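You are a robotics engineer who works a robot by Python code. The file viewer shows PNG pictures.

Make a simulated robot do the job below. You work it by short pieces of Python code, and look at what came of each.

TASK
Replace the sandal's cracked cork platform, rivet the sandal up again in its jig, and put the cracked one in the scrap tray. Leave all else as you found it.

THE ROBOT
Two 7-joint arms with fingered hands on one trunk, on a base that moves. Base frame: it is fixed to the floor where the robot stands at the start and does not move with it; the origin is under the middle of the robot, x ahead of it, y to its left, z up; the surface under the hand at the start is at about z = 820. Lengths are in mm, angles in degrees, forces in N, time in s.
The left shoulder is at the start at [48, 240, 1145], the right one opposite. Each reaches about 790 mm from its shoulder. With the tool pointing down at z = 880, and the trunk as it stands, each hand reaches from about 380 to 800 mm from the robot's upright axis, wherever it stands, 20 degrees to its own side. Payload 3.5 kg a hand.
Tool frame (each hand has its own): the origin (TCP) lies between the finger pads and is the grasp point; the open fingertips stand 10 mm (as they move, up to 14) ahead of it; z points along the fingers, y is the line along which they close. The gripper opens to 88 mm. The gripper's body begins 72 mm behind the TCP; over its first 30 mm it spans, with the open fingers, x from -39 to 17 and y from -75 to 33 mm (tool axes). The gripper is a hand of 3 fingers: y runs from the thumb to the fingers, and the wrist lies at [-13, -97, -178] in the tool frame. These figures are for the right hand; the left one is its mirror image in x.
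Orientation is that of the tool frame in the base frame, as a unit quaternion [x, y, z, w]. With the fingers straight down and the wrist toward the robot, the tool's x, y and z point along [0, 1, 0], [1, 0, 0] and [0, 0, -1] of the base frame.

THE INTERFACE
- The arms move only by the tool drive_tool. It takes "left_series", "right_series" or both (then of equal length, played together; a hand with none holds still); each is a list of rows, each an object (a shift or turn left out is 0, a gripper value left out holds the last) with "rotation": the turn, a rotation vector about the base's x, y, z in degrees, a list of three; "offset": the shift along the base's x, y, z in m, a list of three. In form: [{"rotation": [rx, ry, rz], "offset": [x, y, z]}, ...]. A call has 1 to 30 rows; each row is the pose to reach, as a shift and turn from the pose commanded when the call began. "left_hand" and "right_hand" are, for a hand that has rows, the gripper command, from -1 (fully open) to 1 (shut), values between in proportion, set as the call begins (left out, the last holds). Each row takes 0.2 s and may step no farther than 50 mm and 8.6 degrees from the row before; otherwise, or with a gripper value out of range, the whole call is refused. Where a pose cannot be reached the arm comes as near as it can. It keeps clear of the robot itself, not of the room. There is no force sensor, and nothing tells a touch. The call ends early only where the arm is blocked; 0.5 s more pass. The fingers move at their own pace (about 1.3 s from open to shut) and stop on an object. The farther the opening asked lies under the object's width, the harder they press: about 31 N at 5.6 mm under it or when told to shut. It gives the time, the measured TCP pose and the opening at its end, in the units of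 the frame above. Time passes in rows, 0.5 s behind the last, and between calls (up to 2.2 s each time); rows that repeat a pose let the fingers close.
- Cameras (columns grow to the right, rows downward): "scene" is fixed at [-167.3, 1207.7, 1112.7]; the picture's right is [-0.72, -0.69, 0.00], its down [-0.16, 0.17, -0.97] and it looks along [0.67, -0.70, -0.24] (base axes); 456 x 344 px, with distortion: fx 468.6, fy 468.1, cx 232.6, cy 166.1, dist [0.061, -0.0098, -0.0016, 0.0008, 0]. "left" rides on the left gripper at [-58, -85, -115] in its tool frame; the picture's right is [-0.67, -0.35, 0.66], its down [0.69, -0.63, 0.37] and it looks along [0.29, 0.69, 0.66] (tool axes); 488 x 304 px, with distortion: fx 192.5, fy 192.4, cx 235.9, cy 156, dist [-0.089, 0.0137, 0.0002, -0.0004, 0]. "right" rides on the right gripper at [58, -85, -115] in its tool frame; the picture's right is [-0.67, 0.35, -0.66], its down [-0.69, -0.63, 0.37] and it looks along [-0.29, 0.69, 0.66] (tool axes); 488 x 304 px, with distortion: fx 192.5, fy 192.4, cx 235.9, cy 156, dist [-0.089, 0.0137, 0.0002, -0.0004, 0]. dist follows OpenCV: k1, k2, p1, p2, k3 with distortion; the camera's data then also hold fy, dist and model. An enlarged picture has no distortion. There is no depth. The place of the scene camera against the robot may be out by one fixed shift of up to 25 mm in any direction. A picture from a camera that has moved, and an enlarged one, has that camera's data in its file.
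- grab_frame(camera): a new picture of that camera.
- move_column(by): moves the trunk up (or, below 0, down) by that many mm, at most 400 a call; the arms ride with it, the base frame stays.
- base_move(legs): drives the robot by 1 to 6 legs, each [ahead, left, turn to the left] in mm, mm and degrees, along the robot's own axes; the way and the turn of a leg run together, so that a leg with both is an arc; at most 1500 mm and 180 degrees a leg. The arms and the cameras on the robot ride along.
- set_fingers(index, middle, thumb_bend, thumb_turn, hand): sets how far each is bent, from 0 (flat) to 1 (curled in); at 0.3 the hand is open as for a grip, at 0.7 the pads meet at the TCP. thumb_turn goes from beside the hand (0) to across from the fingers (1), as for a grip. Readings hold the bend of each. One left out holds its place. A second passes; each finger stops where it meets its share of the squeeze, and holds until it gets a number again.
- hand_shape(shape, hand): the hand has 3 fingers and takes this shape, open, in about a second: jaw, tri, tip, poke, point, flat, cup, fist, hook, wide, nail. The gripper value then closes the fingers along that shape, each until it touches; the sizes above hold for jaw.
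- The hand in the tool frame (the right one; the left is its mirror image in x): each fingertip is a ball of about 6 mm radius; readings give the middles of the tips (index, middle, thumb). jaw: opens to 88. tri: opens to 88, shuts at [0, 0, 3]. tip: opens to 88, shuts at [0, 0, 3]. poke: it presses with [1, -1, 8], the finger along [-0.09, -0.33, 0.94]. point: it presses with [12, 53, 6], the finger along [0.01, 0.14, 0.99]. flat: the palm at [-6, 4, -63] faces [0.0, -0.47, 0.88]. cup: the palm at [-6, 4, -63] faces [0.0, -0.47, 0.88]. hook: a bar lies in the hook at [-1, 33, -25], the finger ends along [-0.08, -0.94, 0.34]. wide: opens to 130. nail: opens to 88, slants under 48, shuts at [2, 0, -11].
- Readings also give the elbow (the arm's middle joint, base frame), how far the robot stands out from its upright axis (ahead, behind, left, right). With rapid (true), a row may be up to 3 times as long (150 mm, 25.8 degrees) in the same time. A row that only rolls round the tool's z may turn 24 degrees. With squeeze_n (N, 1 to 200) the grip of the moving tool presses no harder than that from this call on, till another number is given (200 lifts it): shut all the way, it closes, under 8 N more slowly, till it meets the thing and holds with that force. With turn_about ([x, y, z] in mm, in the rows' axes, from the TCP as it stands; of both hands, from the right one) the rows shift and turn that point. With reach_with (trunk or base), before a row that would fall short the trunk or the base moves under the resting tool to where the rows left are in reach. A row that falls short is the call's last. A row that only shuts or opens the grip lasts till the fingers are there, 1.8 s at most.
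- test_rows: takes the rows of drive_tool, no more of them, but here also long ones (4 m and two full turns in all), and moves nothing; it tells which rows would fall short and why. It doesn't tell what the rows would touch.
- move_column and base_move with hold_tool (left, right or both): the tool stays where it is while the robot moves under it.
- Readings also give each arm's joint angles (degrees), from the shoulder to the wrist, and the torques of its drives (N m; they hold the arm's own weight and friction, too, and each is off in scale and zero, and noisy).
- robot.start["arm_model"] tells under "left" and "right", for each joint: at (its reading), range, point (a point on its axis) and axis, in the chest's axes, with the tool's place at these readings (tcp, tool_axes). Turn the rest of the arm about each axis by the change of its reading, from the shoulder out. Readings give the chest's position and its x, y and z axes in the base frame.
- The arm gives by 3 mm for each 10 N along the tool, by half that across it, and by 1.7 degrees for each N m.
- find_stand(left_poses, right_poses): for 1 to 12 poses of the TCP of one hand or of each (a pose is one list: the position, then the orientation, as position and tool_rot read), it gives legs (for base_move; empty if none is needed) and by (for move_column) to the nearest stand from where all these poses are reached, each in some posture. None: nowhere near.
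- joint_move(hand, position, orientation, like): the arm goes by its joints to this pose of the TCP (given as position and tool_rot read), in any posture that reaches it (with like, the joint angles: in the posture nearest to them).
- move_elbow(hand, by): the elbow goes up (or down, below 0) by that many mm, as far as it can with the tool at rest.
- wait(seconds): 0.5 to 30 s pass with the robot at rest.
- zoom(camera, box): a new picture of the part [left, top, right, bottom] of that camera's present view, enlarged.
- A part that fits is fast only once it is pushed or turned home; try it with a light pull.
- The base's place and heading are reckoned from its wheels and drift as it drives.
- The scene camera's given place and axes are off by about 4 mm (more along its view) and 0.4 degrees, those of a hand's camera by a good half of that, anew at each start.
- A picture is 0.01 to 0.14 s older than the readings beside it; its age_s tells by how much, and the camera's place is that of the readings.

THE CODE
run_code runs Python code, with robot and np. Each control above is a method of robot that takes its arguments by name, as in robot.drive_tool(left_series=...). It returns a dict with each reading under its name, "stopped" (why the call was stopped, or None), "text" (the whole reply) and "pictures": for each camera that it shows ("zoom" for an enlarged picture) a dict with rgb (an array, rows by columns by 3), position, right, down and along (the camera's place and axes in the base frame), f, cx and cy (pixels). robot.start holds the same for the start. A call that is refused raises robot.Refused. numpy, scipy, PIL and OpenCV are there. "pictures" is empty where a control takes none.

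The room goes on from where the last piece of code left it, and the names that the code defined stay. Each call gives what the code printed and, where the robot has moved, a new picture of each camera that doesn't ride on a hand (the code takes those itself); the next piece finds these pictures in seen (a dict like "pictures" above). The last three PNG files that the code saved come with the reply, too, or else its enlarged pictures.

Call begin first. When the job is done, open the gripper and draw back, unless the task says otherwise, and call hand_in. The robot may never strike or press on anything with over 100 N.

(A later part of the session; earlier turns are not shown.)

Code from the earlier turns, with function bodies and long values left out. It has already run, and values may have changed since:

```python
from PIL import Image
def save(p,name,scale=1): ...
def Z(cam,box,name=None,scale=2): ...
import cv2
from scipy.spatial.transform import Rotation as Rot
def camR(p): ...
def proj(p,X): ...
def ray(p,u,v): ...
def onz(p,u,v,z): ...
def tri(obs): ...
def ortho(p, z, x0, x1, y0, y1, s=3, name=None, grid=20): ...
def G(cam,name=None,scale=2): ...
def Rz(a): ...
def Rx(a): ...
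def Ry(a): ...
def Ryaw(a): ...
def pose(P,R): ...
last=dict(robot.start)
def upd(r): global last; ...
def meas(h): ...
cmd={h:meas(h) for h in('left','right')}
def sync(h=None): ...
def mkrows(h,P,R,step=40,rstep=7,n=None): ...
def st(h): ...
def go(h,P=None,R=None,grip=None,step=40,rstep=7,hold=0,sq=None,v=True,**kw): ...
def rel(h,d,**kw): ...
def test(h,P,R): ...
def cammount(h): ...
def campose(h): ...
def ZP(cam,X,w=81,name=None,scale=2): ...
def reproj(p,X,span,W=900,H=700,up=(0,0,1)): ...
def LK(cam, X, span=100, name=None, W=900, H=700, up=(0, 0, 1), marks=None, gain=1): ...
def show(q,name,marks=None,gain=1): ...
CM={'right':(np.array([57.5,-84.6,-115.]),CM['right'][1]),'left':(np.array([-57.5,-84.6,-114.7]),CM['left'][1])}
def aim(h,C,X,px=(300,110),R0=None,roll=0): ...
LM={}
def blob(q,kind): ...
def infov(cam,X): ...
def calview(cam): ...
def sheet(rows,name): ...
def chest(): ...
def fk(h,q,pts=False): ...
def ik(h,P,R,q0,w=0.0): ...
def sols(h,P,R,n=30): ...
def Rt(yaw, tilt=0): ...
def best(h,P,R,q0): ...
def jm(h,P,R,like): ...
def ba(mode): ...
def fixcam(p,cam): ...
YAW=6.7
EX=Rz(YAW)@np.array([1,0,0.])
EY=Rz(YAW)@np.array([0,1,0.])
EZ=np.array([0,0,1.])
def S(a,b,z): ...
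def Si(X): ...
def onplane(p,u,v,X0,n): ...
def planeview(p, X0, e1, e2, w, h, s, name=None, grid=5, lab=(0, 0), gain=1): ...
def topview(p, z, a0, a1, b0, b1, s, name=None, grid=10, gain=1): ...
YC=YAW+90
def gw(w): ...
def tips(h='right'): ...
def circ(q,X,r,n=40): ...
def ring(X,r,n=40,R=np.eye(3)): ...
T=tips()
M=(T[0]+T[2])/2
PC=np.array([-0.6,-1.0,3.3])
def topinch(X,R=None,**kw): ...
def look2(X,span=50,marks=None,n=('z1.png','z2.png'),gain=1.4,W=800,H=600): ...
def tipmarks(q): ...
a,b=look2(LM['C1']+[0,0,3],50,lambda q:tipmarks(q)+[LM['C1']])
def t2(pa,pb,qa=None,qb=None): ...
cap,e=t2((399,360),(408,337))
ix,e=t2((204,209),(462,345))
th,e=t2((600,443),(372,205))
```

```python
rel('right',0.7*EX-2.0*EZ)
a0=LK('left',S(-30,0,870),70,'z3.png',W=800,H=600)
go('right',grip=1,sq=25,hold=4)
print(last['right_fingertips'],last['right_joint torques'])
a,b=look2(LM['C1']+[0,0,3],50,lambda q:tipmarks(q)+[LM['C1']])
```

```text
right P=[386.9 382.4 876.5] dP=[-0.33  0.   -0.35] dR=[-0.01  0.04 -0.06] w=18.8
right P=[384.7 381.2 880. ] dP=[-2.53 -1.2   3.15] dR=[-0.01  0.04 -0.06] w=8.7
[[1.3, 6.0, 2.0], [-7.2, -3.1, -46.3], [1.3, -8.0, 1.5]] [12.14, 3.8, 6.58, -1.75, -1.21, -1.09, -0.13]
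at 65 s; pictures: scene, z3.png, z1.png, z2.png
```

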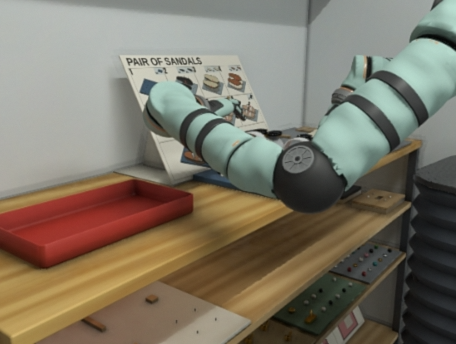

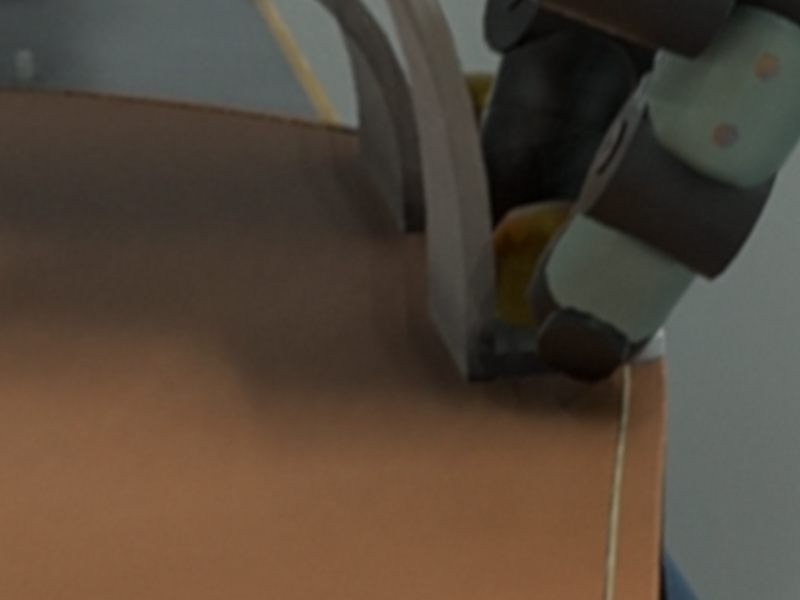

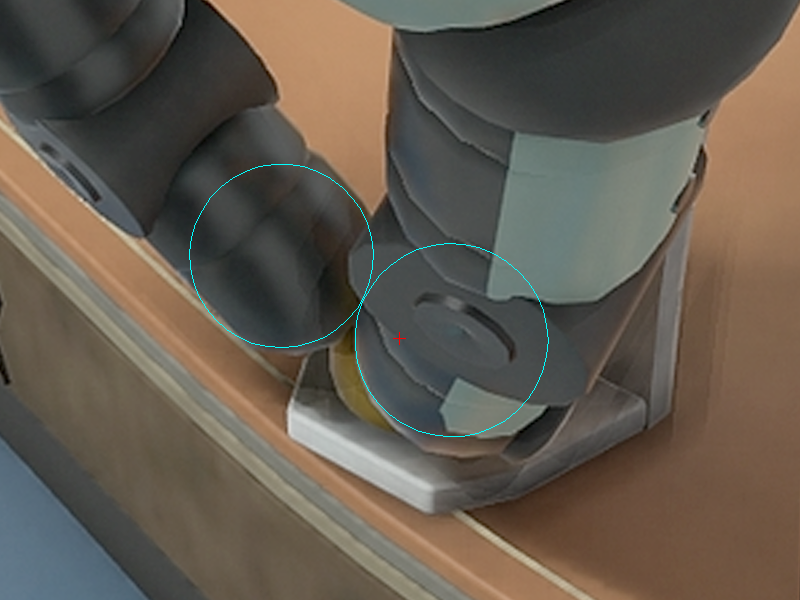

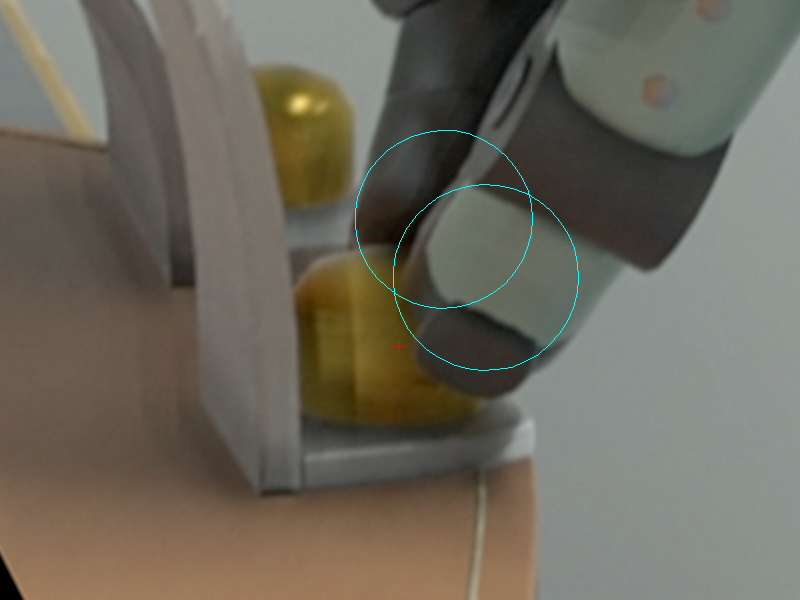

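```python
go('right',cmd['right'][0]+[0,0,2],grip=gw(20),hold=3)
print(last['right_fingertips'],last['right_joint torques'])
a,b=look2(LM['C1']+[0,0,3],50,lambda q:tipmarks(q)+[LM['C1']])
```

```text
right P=[387.1 382.4 880. ] dP=[-0.13  0.    1.15] dR=[ 0.01  0.04 -0.18] w=19.6
[[0.0, 14.8, 2.7], [-7.1, -3.2, -44.6], [0.2, -15.1, 2.5]] [11.82, 1.51, 6.87, 1.45, -0.1, 0.38, 0.01]
at 66 s; pictures: scene, z1.png, z2.png
```

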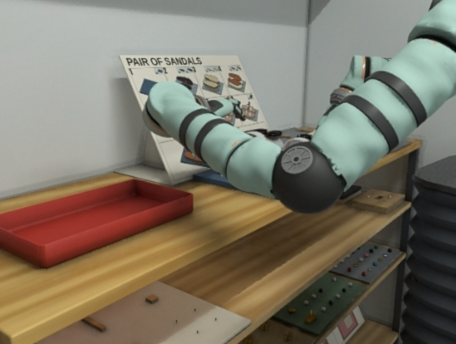

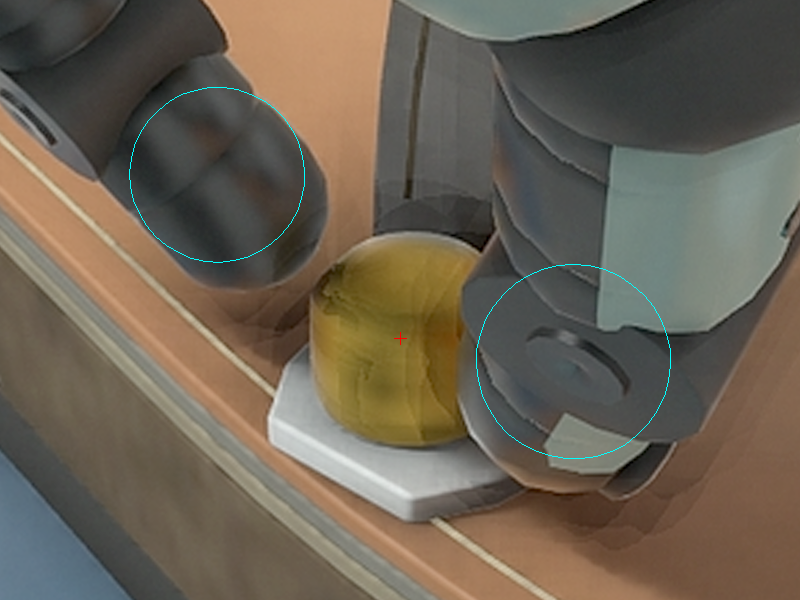

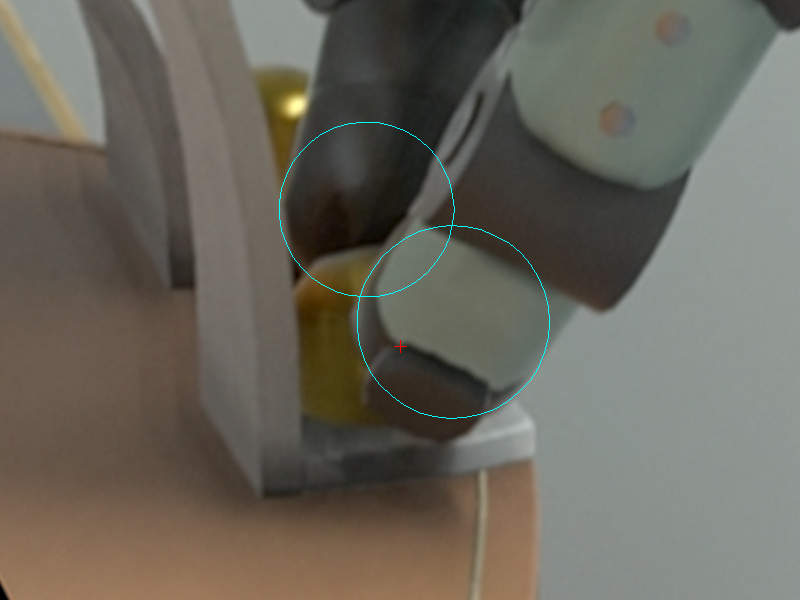

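```python
cap,e=t2((416,339),(398,337)); print('cap',Si(cap),e)
ix,e=t2((240,203),(447,318)); print('index',Si(ix),e)
th,e=t2((572,395),(375,195)); print('thumb',Si(th),e)
print('thumb r-only',Si(onz(a,572,395,ix[2])))
print([Si(t) for t in tips()], Si(cmd['right'][0]))
def tq(h='right'): return np.array(last[h+'_joint torques'])
def jac(h):
    q=np.array(last[h+'_joint angles']); P0,R0=fk(h,q); J=[]
    for i in range(7):
        d=np.zeros(7); d[i]=0.01; P1,R1=fk(h,q+d); J.append(np.r_[(P1-P0)/1000,Rot.from_matrix(R1@R0.T).as_rotvec()]/np.radians(0.01))
    return np.array(J)
def force(t0,h='right'):
    # force of the surroundings on the hand at the TCP, sandal axes
    J=jac(h)[:,:3]; w=np.array([1,1,1,1,4,4,4.]); F=-np.linalg.lstsq(J*w[:,None],(tq(h)-t0)*w,rcond=None)[0]
    return np.array([F@EX,F@EY,F[2]])
t0=tq()
for i in range(4):
    rel('right',[0,0,-1]); print(force(t0),tq()-t0)
a,b=look2(LM['C1']+[0,0,3],50,lambda q:tipmarks(q)+[LM['C1']])
```

```text
cap [-43.89  -1.24 872.35] 0.14826372497369875
index [-44.47  13.06 876.88] 0.2661980468342827
thumb [-45.94 -15.97 877.61] 0.7656720551482886
thumb r-only [-46.23 -15.54 876.88]
[array([-44.07,  15.75, 877.47]), array([-53.6 ,  -2.23, 924.34]), array([-44.42, -14.15, 877.58])] [-44.91   0.94 878.85]
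right P=[385.7 381.7 878.3] dP=[-1.53 -0.7   0.45] dR=[ 0.01  0.04 -0.18] w=20.1
[ 0.26 -0.08 -0.23] [ 0.14 -0.07  0.15 -0.21  0.09  0.07  0.  ]
right P=[385.8 382.1 878.2] dP=[-1.43 -0.3   1.35] dR=[ 0.01  0.04 -0.18] w=20.4
[ 0.05  0.53 -0.27] [-0.2   0.65 -0.07  0.18 -0.05  0.02  0.04]
right P=[385.5 382.5 875.2] dP=[-1.73  0.1  -0.65] dR=[ 0.01  0.04 -0.18] w=20.4
[ 0.33  0.07 -0.99] [ 0.73 -0.08  0.15 -0.19  0.08  0.1  -0.02]
right P=[386.7 383.1 876. ] dP=[-0.53  0.7   1.15] dR=[ 0.01  0.04 -0.18] w=20.2
[-0.42 -0.51  2.98] [-0.9  -0.01 -0.98 -0.42  0.07 -0.15 -0.02]
at 69 s; pictures: scene, z1.png, z2.png
```

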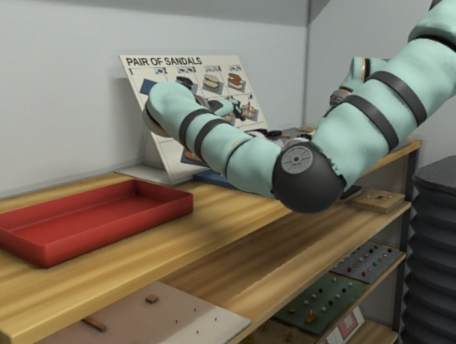

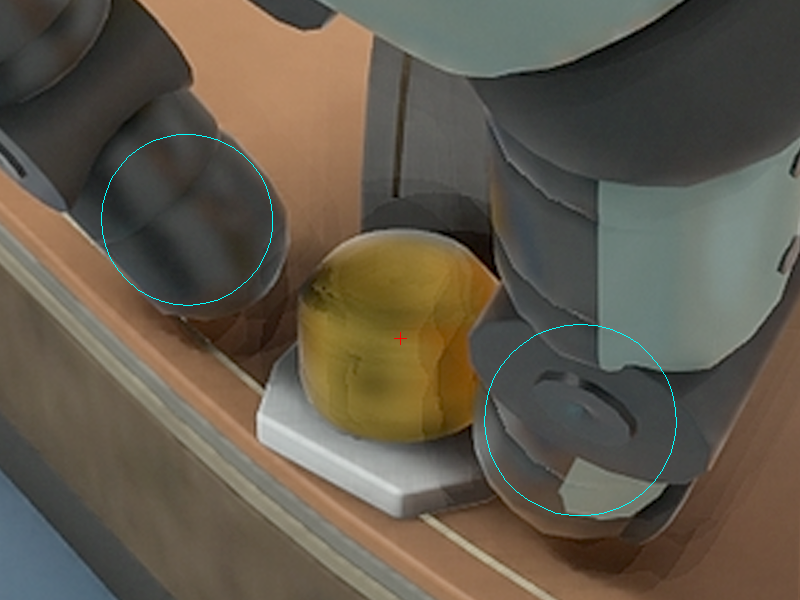

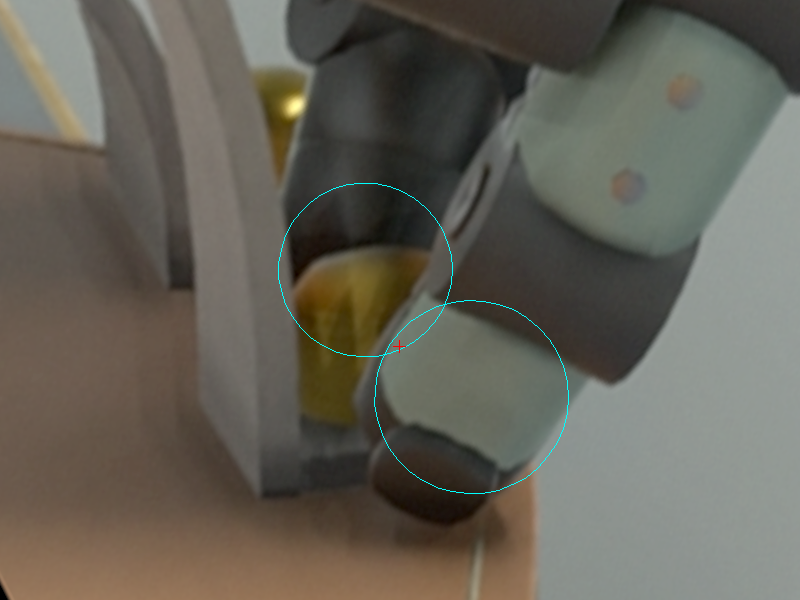

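```python
rel('right',1.4*EX+[0,0,1]); rel('right',[0,0,-0.6]); print(force(t0))
go('right',grip=1,sq=6,hold=6)
print(last['right_fingertips'],force(t0))
a,b=look2(LM['C1']+[0,0,3],50,lambda q:tipmarks(q)+[LM['C1']])
```

```text
right P=[388.  383.1 876.7] dP=[-0.62  0.54  0.85] dR=[ 0.01  0.04 -0.18] w=19.9
right P=[388.4 383.3 876.4] dP=[-0.22  0.74  1.15] dR=[ 0.01  0.04 -0.18] w=19.9
[0.2  0.32 0.2 ]
right P=[388.8 383.  875.7] dP=[0.18 0.44 0.45] dR=[ 0.01  0.04 -0.18] w=8.9
[[1.3, 9.8, 2.6], [-7.3, -3.6, -45.5], [-0.8, -12.2, 2.6]] [0.75 2.05 0.69]
at 71 s; pictures: scene, z1.png, z2.png
```

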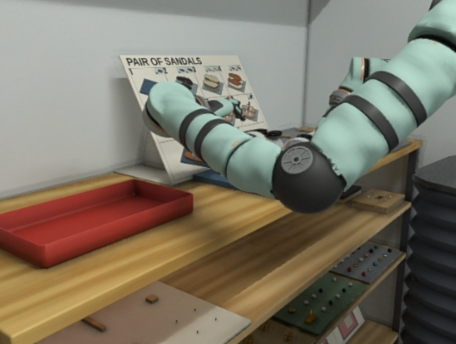

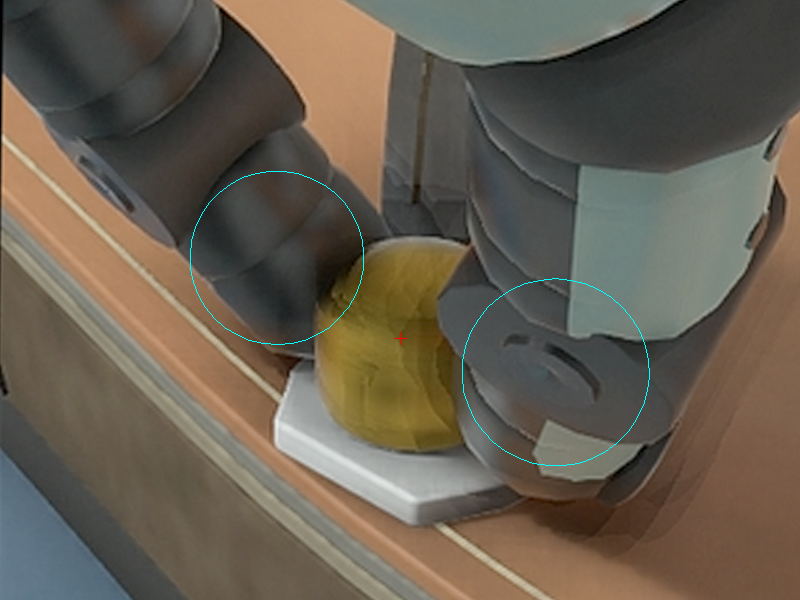

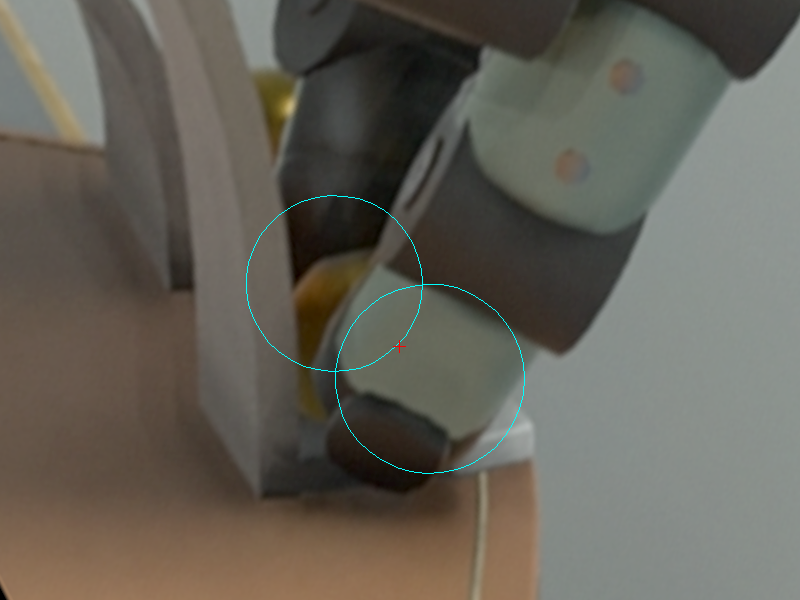

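```python
go('right',grip=1,sq=12,hold=2); print(last['right_fingertips'],force(t0))
for i in range(3):
    rel('right',[0,0,1]); print(last['right_fingertips'][::2],force(t0))
a,b=look2(LM['C1']+[0,0,3],50,lambda q:tipmarks(q)+[LM['C1']])
```

```text
right P=[389.1 383.1 875.6] dP=[0.48 0.54 0.35] dR=[ 0.01  0.04 -0.18] w=8.0
[[1.1, 8.1, 3.3], [-7.6, -1.8, -49.1], [0.0, -11.1, 2.1]] [1.71 1.41 0.81]
right P=[388.5 383.2 875.8] dP=[-0.12  0.64 -0.45] dR=[ 0.01  0.04 -0.18] w=8.2
[[1.1, 8.1, 3.3], [0.0, -11.1, 2.1]] [ 1.53 -0.36 -0.32]
right P=[388.5 383.6 877.2] dP=[-0.12  1.04 -0.05] dR=[ 0.01  0.04 -0.18] w=8.1
[[1.1, 8.1, 3.3], [0.0, -11.1, 2.1]] [ 1.51  1.44 -3.49]
right P=[388.6 383.5 877.6] dP=[-0.02  0.94 -0.65] dR=[ 0.01  0.04 -0.18] w=8.1
[[1.1, 8.1, 3.3], [0.0, -11.1, 2.1]] [ 1.89  2.69 -5.18]
at 73 s; pictures: scene, z1.png, z2.png
```

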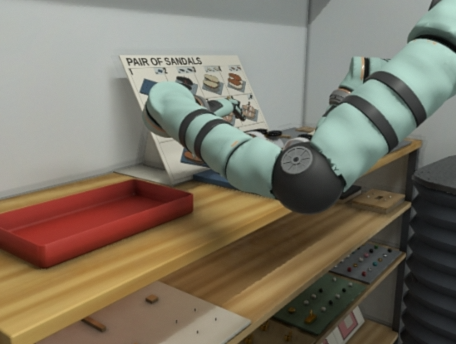

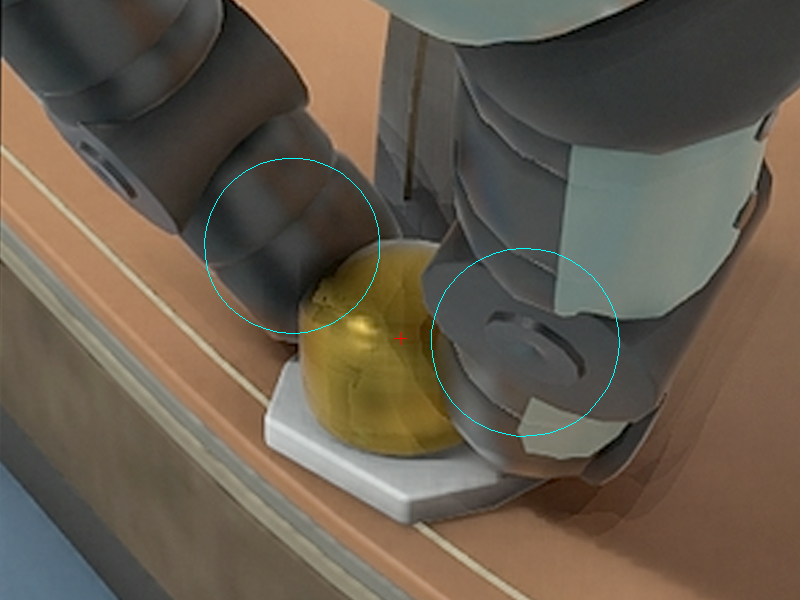

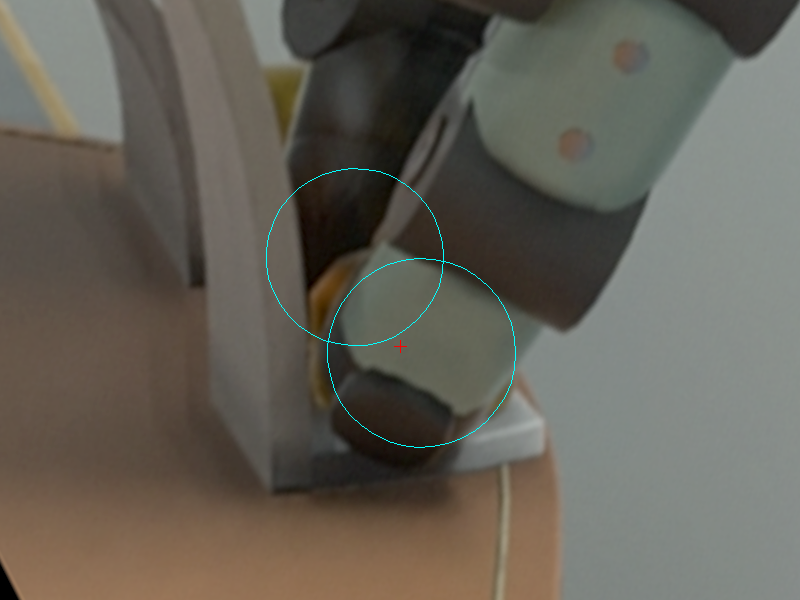

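```python
def strip(qs,name,cols=3,gain=1.3):
    ims=[np.asarray(show(q,None,None,gain)) for q in qs]
    while len(ims)%cols: ims.append(np.zeros_like(ims[0]))
    Image.fromarray(np.vstack([np.hstack(ims[i:i+cols]) for i in range(0,len(ims),cols)])).save(name)
qs=[]
for i in range(3):
    rel('right',[0,0,1]); F=force(t0); print(last['right_fingertips'][::2],F)
    qs.append(LK('left',LM['C1']+[0,0,0],45,W=400,H=400)); qs.append(LK('right',LM['C1']+[0,0,0],45,W=400,H=400))
strip(qs[::2]+qs[1::2],'s.png')
LK('left',S(0,80,850),130,'z1.png',gain=1.4)
```

```text
right P=[388.6 382.1 876.7] dP=[-0.02 -0.46 -2.55] dR=[ 0.01  0.04 -0.18] w=7.8
[[1.1, 8.1, 3.3], [1.7, -10.5, 1.8]] [ 1.91 -0.09 -3.99]
right P=[386.5 383.9 882.8] dP=[-2.12  1.34  2.55] dR=[ 0.09 -0.07  0.07] w=7.4
[[3.6, 4.7, 1.9], [-1.1, -7.2, 1.0]] [1.05 0.71 4.14]
right P=[387.3 384.7 882.4] dP=[-1.32  2.14  1.15] dR=[-0.01  0.04 -0.06] w=6.0
[[2.1, 3.4, 2.6], [-1.1, -7.2, 1.0]] [-1.09  1.88  3.32]
at 75 s; pictures: scene, s.png, z1.png
```

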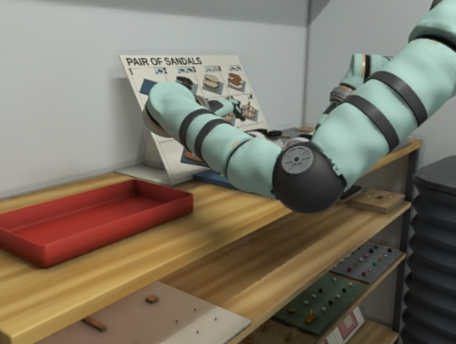

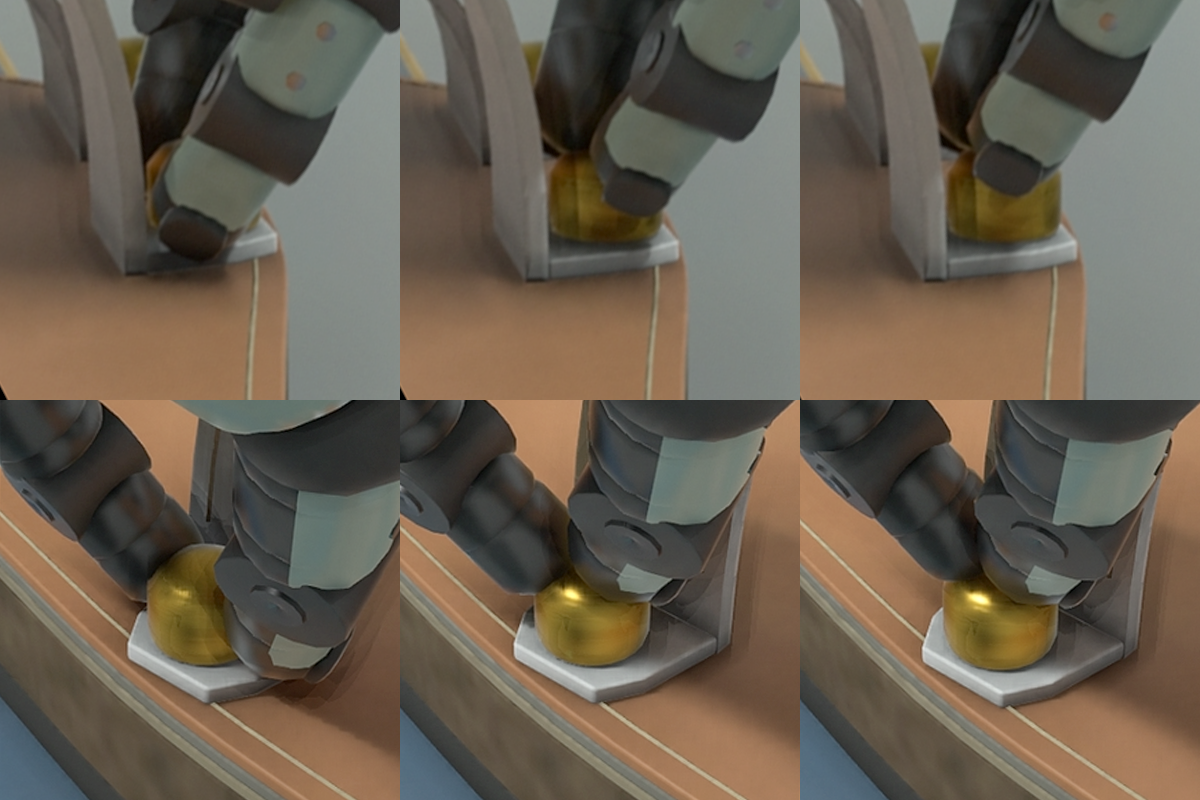

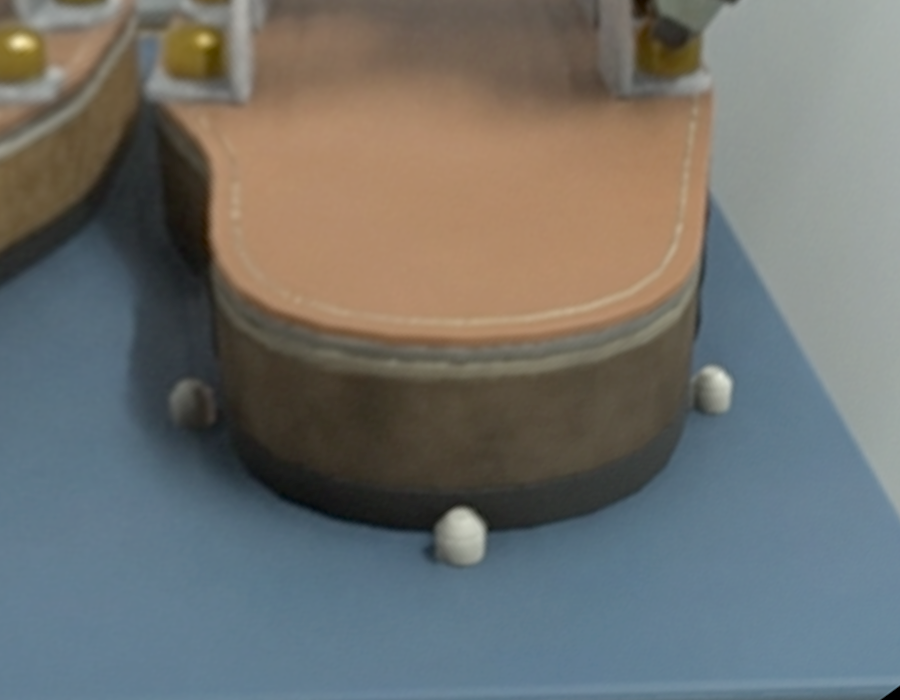

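```python
go('right',cmd['right'][0]+[0,0,3],grip=gw(20),hold=2)
go('right',cmd['right'][0]+[-10,-10,40])
def Rl(yaw,lean,side=0): # left hand: lean>0 toward the heel
    return Rot.from_rotvec(-EY*side,degrees=True).as_matrix()@Rot.from_rotvec(-EX*lean,degrees=True).as_matrix()@Ryaw(yaw)
PK=np.array([-1,-1,8.])
for yaw,lean in[(-83,20),(-83,35),(-95,30),(-110,30),(-120,30)]:
    R=Rl(yaw,lean); P=S(-15,55,865.5)-R@PK
    q,e=best('left',P,R,np.array(last['left_joint angles'])); J=fk('left',q,True)[2]
    print(yaw,lean,'cam',Si(P+R@CM['left'][0]).round(),'wr',J[5].round(),'el',J[3].round(),q.round(),round(e), test('left',P,R).split('\n')[0])
```

```text
right P=[388.1 382.7 884. ] dP=[-0.52  0.14 -0.25] dR=[-0.01  0.04 -0.06] w=18.7
right P=[379.  372.3 923.4] dP=[ 0.38 -0.26 -0.85] dR=[ 0.02 -0.07 -0.18] w=18.6
-83 20 cam [-74. 177. 952.] wr [ 406.  594. 1007.] el [159. 726. 943.] [ 22.  46. -15. 111. 118. -82. -29.] 0 every row is in reach
-83 35 cam [-74. 195. 917.] wr [402. 625. 963.] el [128. 683. 897.] [ 16.  33.  -3. 105. 127. -90. -38.] 0 every row is in reach
-95 30 cam [-55. 199. 924.] wr [423. 614. 981.] el [156. 700. 918.] [ 21.  39.  -8. 103. 131. -94. -44.] 0 every row is in reach
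-110 30 cam [-29. 205. 921.] wr [447. 607. 987.] el [182. 705. 936.] [  27.   41.  -14.   99.  139. -101.  -54.] 0 every row is in reach
-120 30 cam [-11. 206. 920.] wr [461. 599. 992.] el [199. 710. 950.] [  31.   44.  -19.   97.  144. -105.  -61.] 0 every row is in reach
at 77 s; pictures: scene
```

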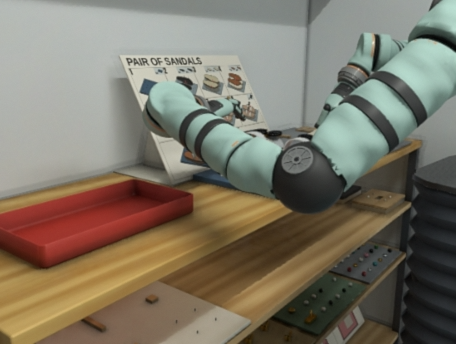

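```python
RH=Rl(-90,27)
go('left',cmd['left'][0]+[0,0,40])
r=upd(robot.hand_shape(shape='poke',hand='left')); print(last['left_fingertips'],last['left_bend'])
go('left',S(-15,58,920)-RH@PK,RH)
print([Si(t) for t in tips('left')])
go('right',S(-60,-30,990),Rt(YC,10))
a=LK('right',meas('left')[0]+[0,20,20],200,'z1.png'); G('left','l.png')
```

```text
left P=[502.2 536.8 974.9] dP=[ 1.43  0.43 -0.39] dR=[0.15 0.14 0.17] w=88.0
[[-0.5, 5.2, 3.9], [7.9, -3.1, -35.4], [-8.9, 1.4, -32.1]] [0.68, 0.9, 1.0, 0.94]
left P=[412.4 445.5 930.2] dP=[1.56 0.21 2.57] dR=[ 0.11 -0.17  0.16] w=0.1
[array([-14.59,  58.31, 928.14]), array([ -4.2 ,  80.24, 964.04]), array([-18.58,  78.77, 959.23])]
right P=[375.1 347.7 990.5] dP=[-0.75 -2.21  0.5 ] dR=[ 0.14 -0.34 -0.13] w=18.6
at 81 s; pictures: scene, z1.png, l.png
```

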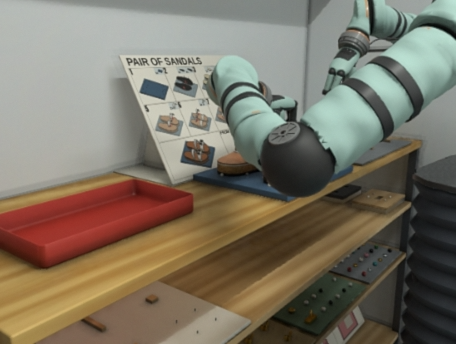

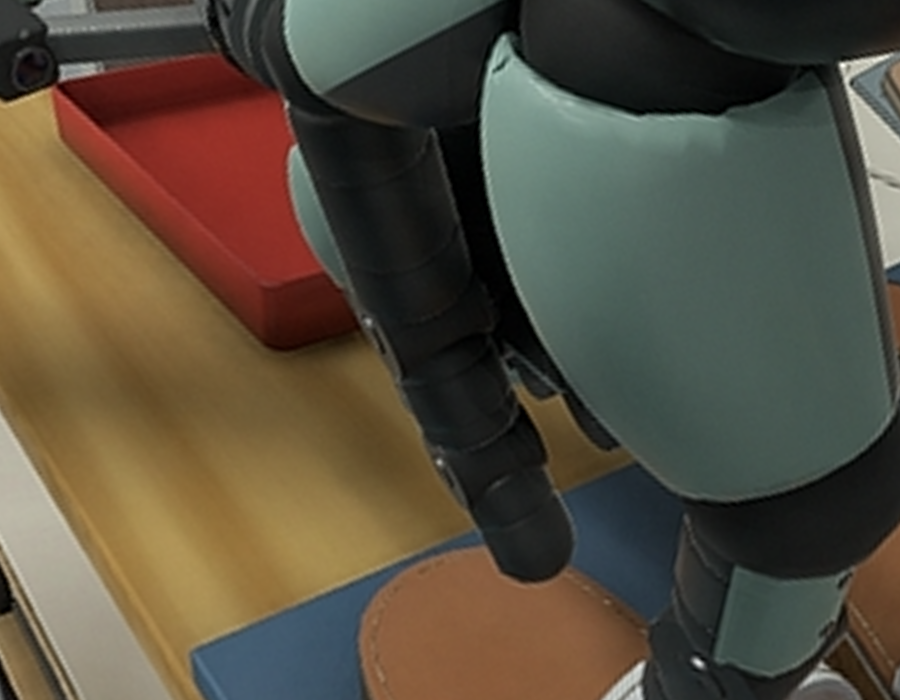

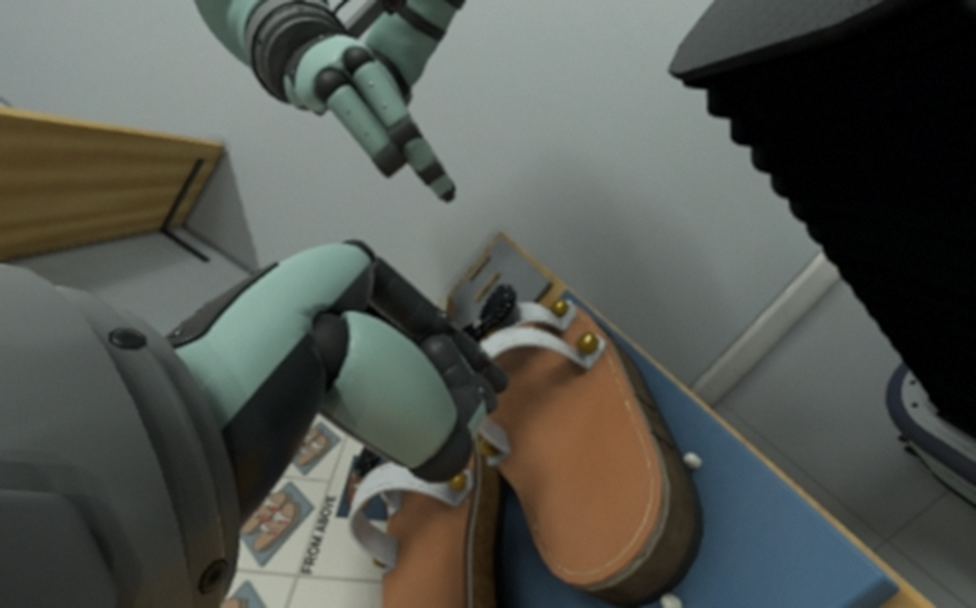

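```python
def tare(h,n=3):
    ts=[]
    for i in range(n):
        rel(h,[0,0,0],v=False); ts.append(tq(h))
    return np.mean(ts,0)
def guarded(h,d,nmax,Fmax,t0,axis=None,v=True):
    d=np.asarray(d,float); u=-d/np.linalg.norm(d); us=np.array([u@EX,u@EY,u[2]])
    for i in range(nmax):
        rel(h,d,v=False); F=force(t0,h)
        if v: print('  ',Si(cmd[h][0]),'dP',meas(h)[0]-cmd[h][0],'F',F)
        if F@us>Fmax: return True
    return False
rel('left',[0,0,-46]); tl=tare('left')
guarded('left',[0,0,-2],10,14,tl)
print([Si(t) for t in tips('left')])
G('left','l.png')
```

```text
left P=[411.6 444.5 882.4] dP=[ 0.76 -0.79  0.77] dR=[-0.14 -0.09  0.02] w=0.1
   [-14.12  60.64 879.63] dP [ 1.76 -1.59  1.37] F [0.17 0.61 0.54]
   [-14.12  60.64 877.63] dP [ 0.66 -0.29  1.17] F [-0.14  1.47  1.24]
   [-14.12  60.64 875.63] dP [ 1.36 -1.49  1.67] F [0.03 0.94 0.39]
   [-14.12  60.64 873.63] dP [ 1.66 -0.39  0.27] F [-0.15  1.55  1.26]
   [-14.12  60.64 871.63] dP [1.26 0.51 0.47] F [0.16 1.   1.06]
   [-14.12  60.64 869.63] dP [ 0.46 -0.59  1.67] F [0.14 0.86 5.15]
   [-14.12  60.64 867.63] dP [ 0.16 -0.39  3.47] F [ 2.52  0.23 11.08]
   [-14.12  60.64 865.63] dP [ 0.26 -0.69  5.47] F [ 4.25 -2.8  14.69]
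[array([-15.98,  57.55, 869.06]), array([ -5.66,  79.82, 904.77]), array([-20.03,  78.27, 899.96])]
at 88 s; pictures: scene, l.png
```

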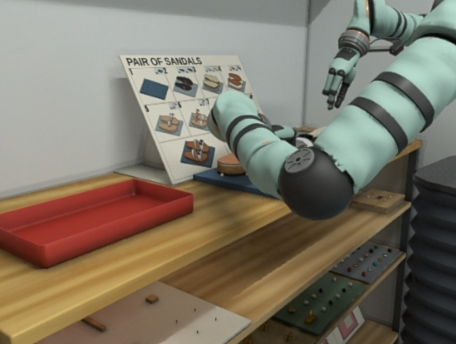

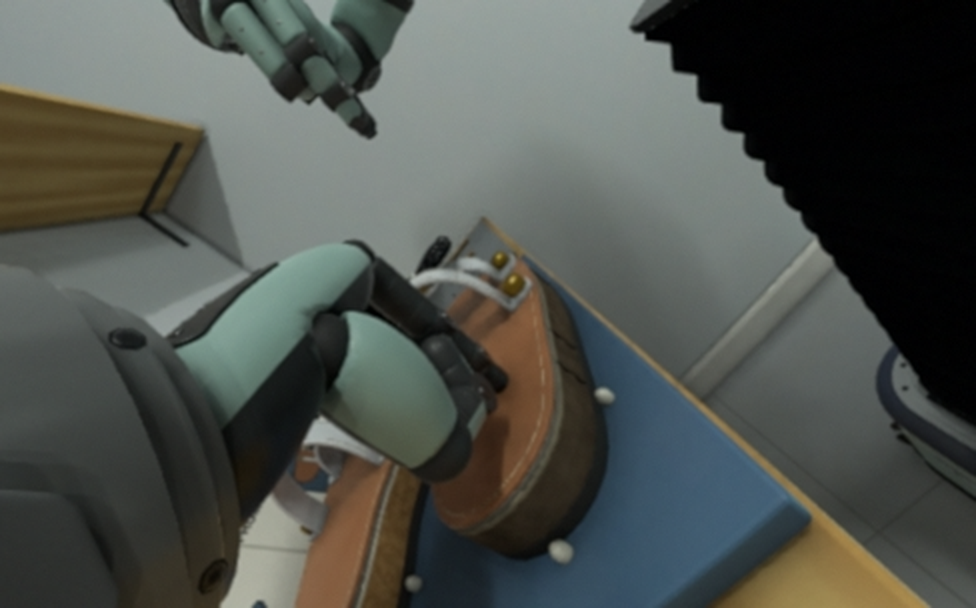

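```python
def capfind(X,span=30):
    out=[]
    for cam in('right','left'):
        q=LK(cam,X,span,W=300,H=300); bb=blob(q,'gold'); 
        if bb: cv2.polylines(q['rgb'],[bb[3]],True,(255,0,0),1)
        out.append((q,bb))
    return out
topinch(LM['C1']+[0,0,50],Rt(YC,15))
topinch(LM['C1']+[0,0,16],step=15)
o=capfind(LM['C1']); Xc,e=tri([(q,bb[0],bb[1]) for q,bb in o]); print(Si(Xc),e,[bb[2]/100 for q,bb in o])
tr=tare('right')
topinch(LM['C1']+[0,0,4],step=6)
a,b=look2(LM['C1']+[0,0,3],50,lambda q:tipmarks(q)+[LM['C1']])
print(force(tr),force(tl,'left'))
```

```text
right P=[388.3 383.2 926.4] dP=[1.5  0.85 1.41] dR=[ 0.05  0.04 -0.1 ] w=18.6
right P=[387.6 381.3 891.7] dP=[ 0.8  -1.05  0.71] dR=[ 0.05  0.04 -0.1 ] w=18.6
[-45.19  -1.35 871.61] [0.08 0.08] [129.14, 112.99]
right P=[387.6 381.9 879. ] dP=[ 0.8  -0.45  0.01] dR=[ 0.05  0.04 -0.1 ] w=18.6
[-0.18 -0.35  0.72] [ 1.83 -1.89 14.95]
at 93 s; pictures: scene, z1.png, z2.png
```

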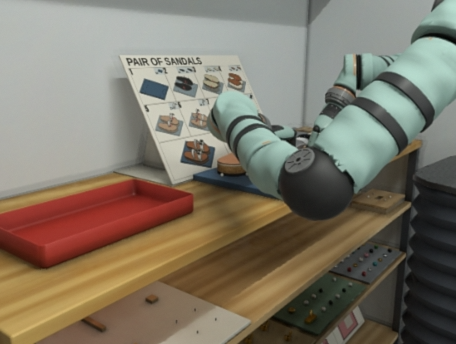

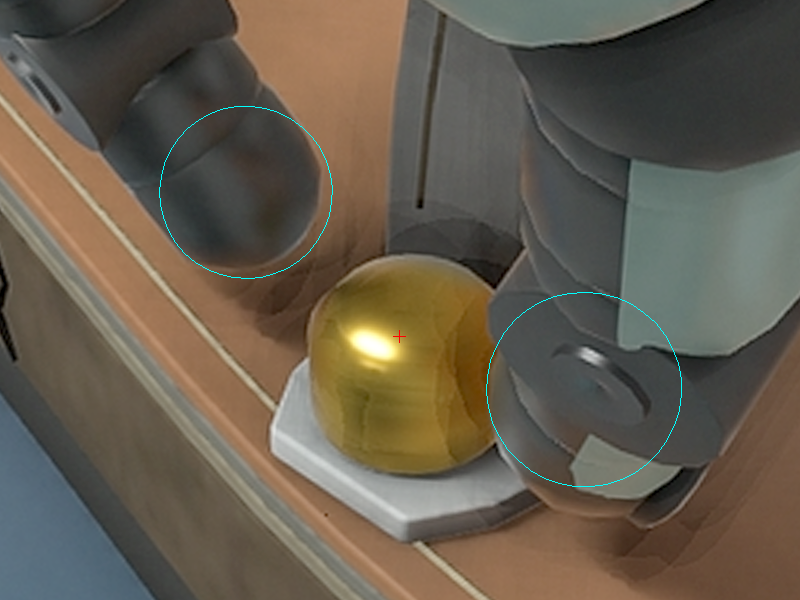

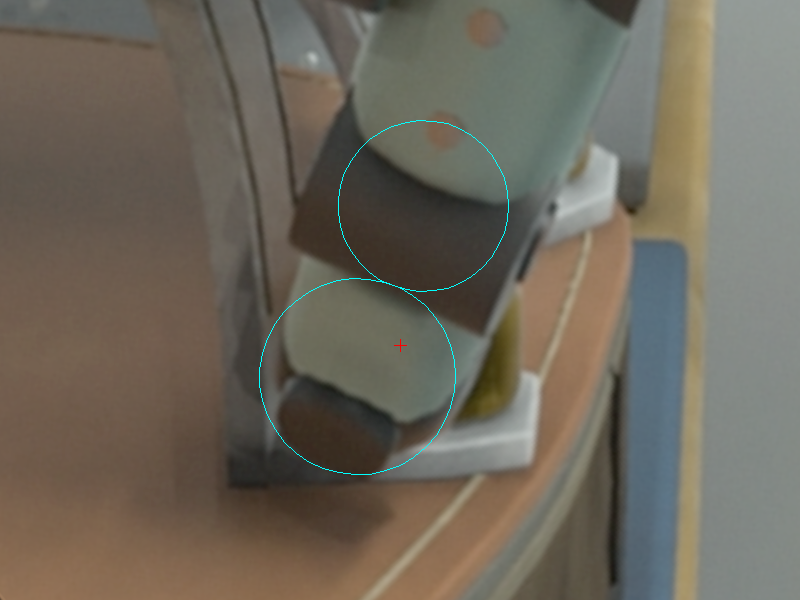

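```python
cap,e=t2((414,364),(425,335)); print('cap',Si(cap),e)
ix,e=t2((236,183),(362,352)); print('index',Si(ix),e)
th=onz(a,590,420,ix[2]);print('thumb',Si(th))
mid=(ix+th)/2; d=cap-mid; print('corr',d@EX,d@EY,d[2])
def incam(q,X): s=q['src']; return camR(s)@(X-s['position'])
def fromcam(q,c): s=q['src']; return s['position']+camR(s).T@c
PINCH=incam(a,mid); print(PINCH, a['tcp'][1].T@(mid-a['tcp'][0]))
rel('right',[d[0],d[1],0])
guarded('right',[0,0,-1],8,3,tr)
qs=[]
for sq in(5,10,16):
    go('right',grip=1,sq=sq,hold=4 if sq==5 else 1); print(sq,last['right_fingertips'][::2],force(tr))
    qs.append(LK('left',LM['C1']+[0,0,0],36,W=400,H=400)); qs.append(LK('right',LM['C1']+[0,0,0],36,W=400,H=400))
strip(qs[::2]+qs[1::2],'s.png')
```

```text
cap [-45.24  -2.57 871.97] 0.03200664240494599
index [-43.41  15.27 876.04] 0.3100713305965572
thumb [-44.88 -16.6  876.04]
corr -1.0927755809800428 -1.9041250258310503 -4.060686877525313
[ -9.77  29.03 151.45] [ 0.33 -1.07  2.98]
right P=[385.9 380.  879.8] dP=[-0.03 -0.33  0.81] dR=[ 0.05  0.04 -0.1 ] w=18.6
   [-46.44  -0.97 877.99] dP [0.87 1.07 0.61] F [-0.06 -0.62  1.  ]
   [-46.44  -0.97 876.99] dP [0.67 1.07 1.71] F [-0.01 -0.43  0.41]
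   [-46.44  -0.97 875.99] dP [-0.43 -1.73  0.71] F [ 0.16 -0.29  0.01]
   [-46.44  -0.97 874.99] dP [0.27 0.27 1.01] F [0.41 0.66 0.38]
   [-46.44  -0.97 873.99] dP [ 1.17 -0.83  2.01] F [-0.28  0.04  3.5 ]
right P=[385.9 381.2 875.9] dP=[-0.03  0.87  1.91] dR=[ 0.3   0.06 -0.19] w=5.1
5 [[1.0, 10.3, 3.9], [0.4, -10.9, 2.7]] [0.58 3.28 5.37]
right P=[385.4 381.3 875.8] dP=[-0.53  0.97  1.81] dR=[ 0.18  0.05 -0.2 ] w=4.6
10 [[-0.2, 9.7, 4.6], [1.3, -9.9, 2.0]] [0.   2.82 4.28]
right P=[385.7 381.7 875.8] dP=[-0.23  1.37  1.81] dR=[ 0.05 -0.07  0.01] w=4.5
16 [[0.2, 9.8, 3.6], [1.3, -9.9, 2.0]] [-1.36  3.7   3.87]
at 99 s; pictures: scene, s.png
```

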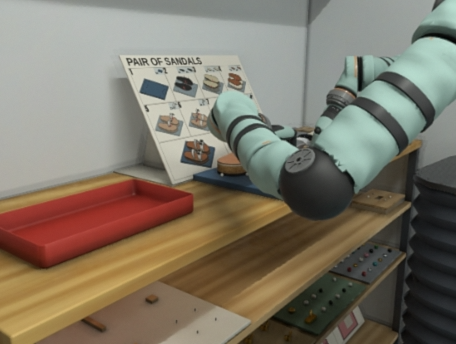

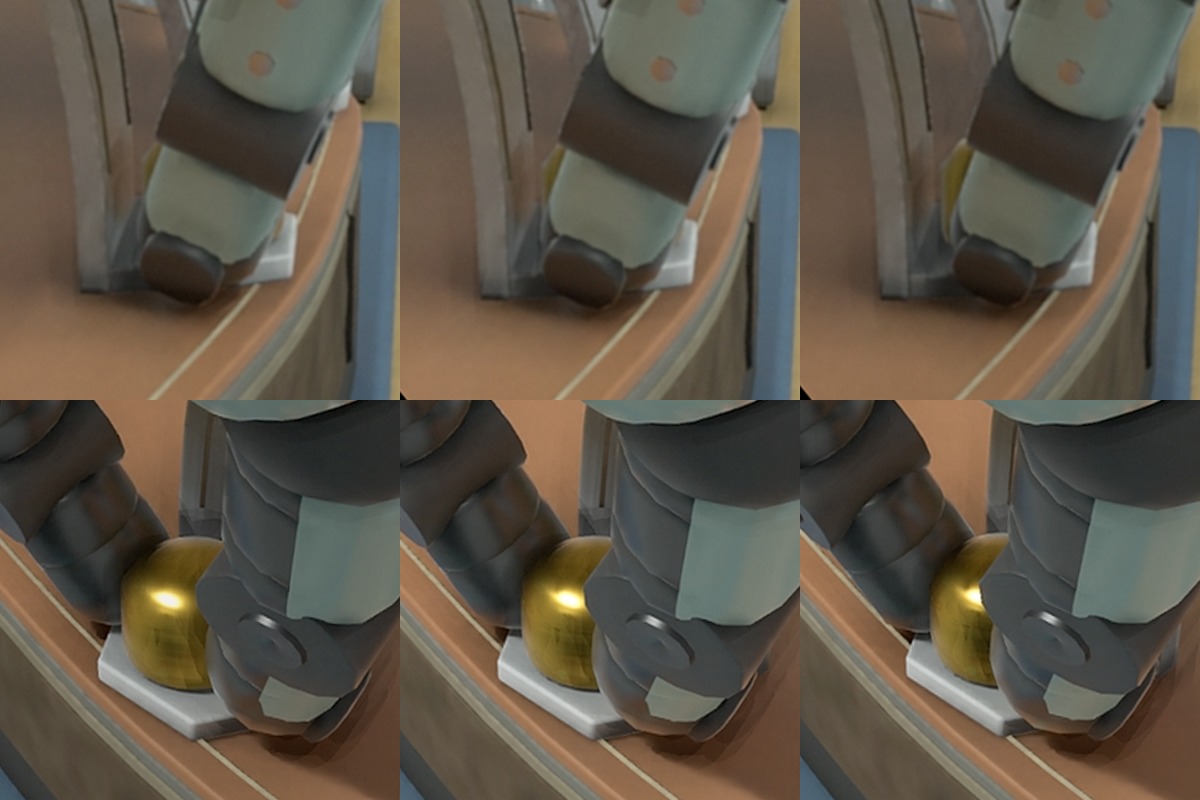

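```python
go('right',cmd['right'][0]+[0,0,2.5],grip=gw(19),hold=1)
rel('right',1.4*EX+0.7*EY); rel('right',[0,0,-2.3]); print(force(tr))
qs=[]
for sq in(5,12,20):
    go('right',grip=1,sq=sq,hold=4 if sq==5 else 1); print(sq,last['right_fingertips'][::2],force(tr))
    qs.append(LK('left',LM['C1']+[0,0,0],36,W=400,H=400)); qs.append(LK('right',LM['C1']+[0,0,0],36,W=400,H=400))
strip(qs[::2]+qs[1::2],'s.png')
```

```text
right P=[386.3 380.2 878.1] dP=[ 0.37 -0.13  1.61] dR=[-0.06 -0.19 -0.01] w=13.8
right P=[387.7 381.2 878.2] dP=[0.46 0.01 1.71] dR=[-0.06 -0.19 -0.01] w=17.3
right P=[386.2 380.7 875.1] dP=[-1.04 -0.49  0.91] dR=[-0.06 -0.19 -0.01] w=17.3
[-0.12 -0.33  4.33]
right P=[387.9 379.9 874.8] dP=[ 0.66 -1.29  0.61] dR=[ 0.29 -0.06 -0.07] w=2.3
5 [[1.0, 10.0, 4.9], [0.4, -10.9, 3.7]] [1.19 1.89 6.33]
right P=[387.9 380.2 874.4] dP=[ 0.66 -0.99  0.21] dR=[ 0.29 -0.06 -0.07] w=3.3
12 [[0.2, 9.5, 4.4], [-1.6, -10.0, 2.0]] [1.33 2.41 5.44]
right P=[387.9 382.6 876.1] dP=[0.66 1.41 1.91] dR=[ 0.18 -0.18 -0.09] w=1.7
20 [[0.3, 8.2, 3.7], [-1.8, -10.1, 3.1]] [3.06 2.11 5.75]
at 104 s; pictures: scene, s.png
```

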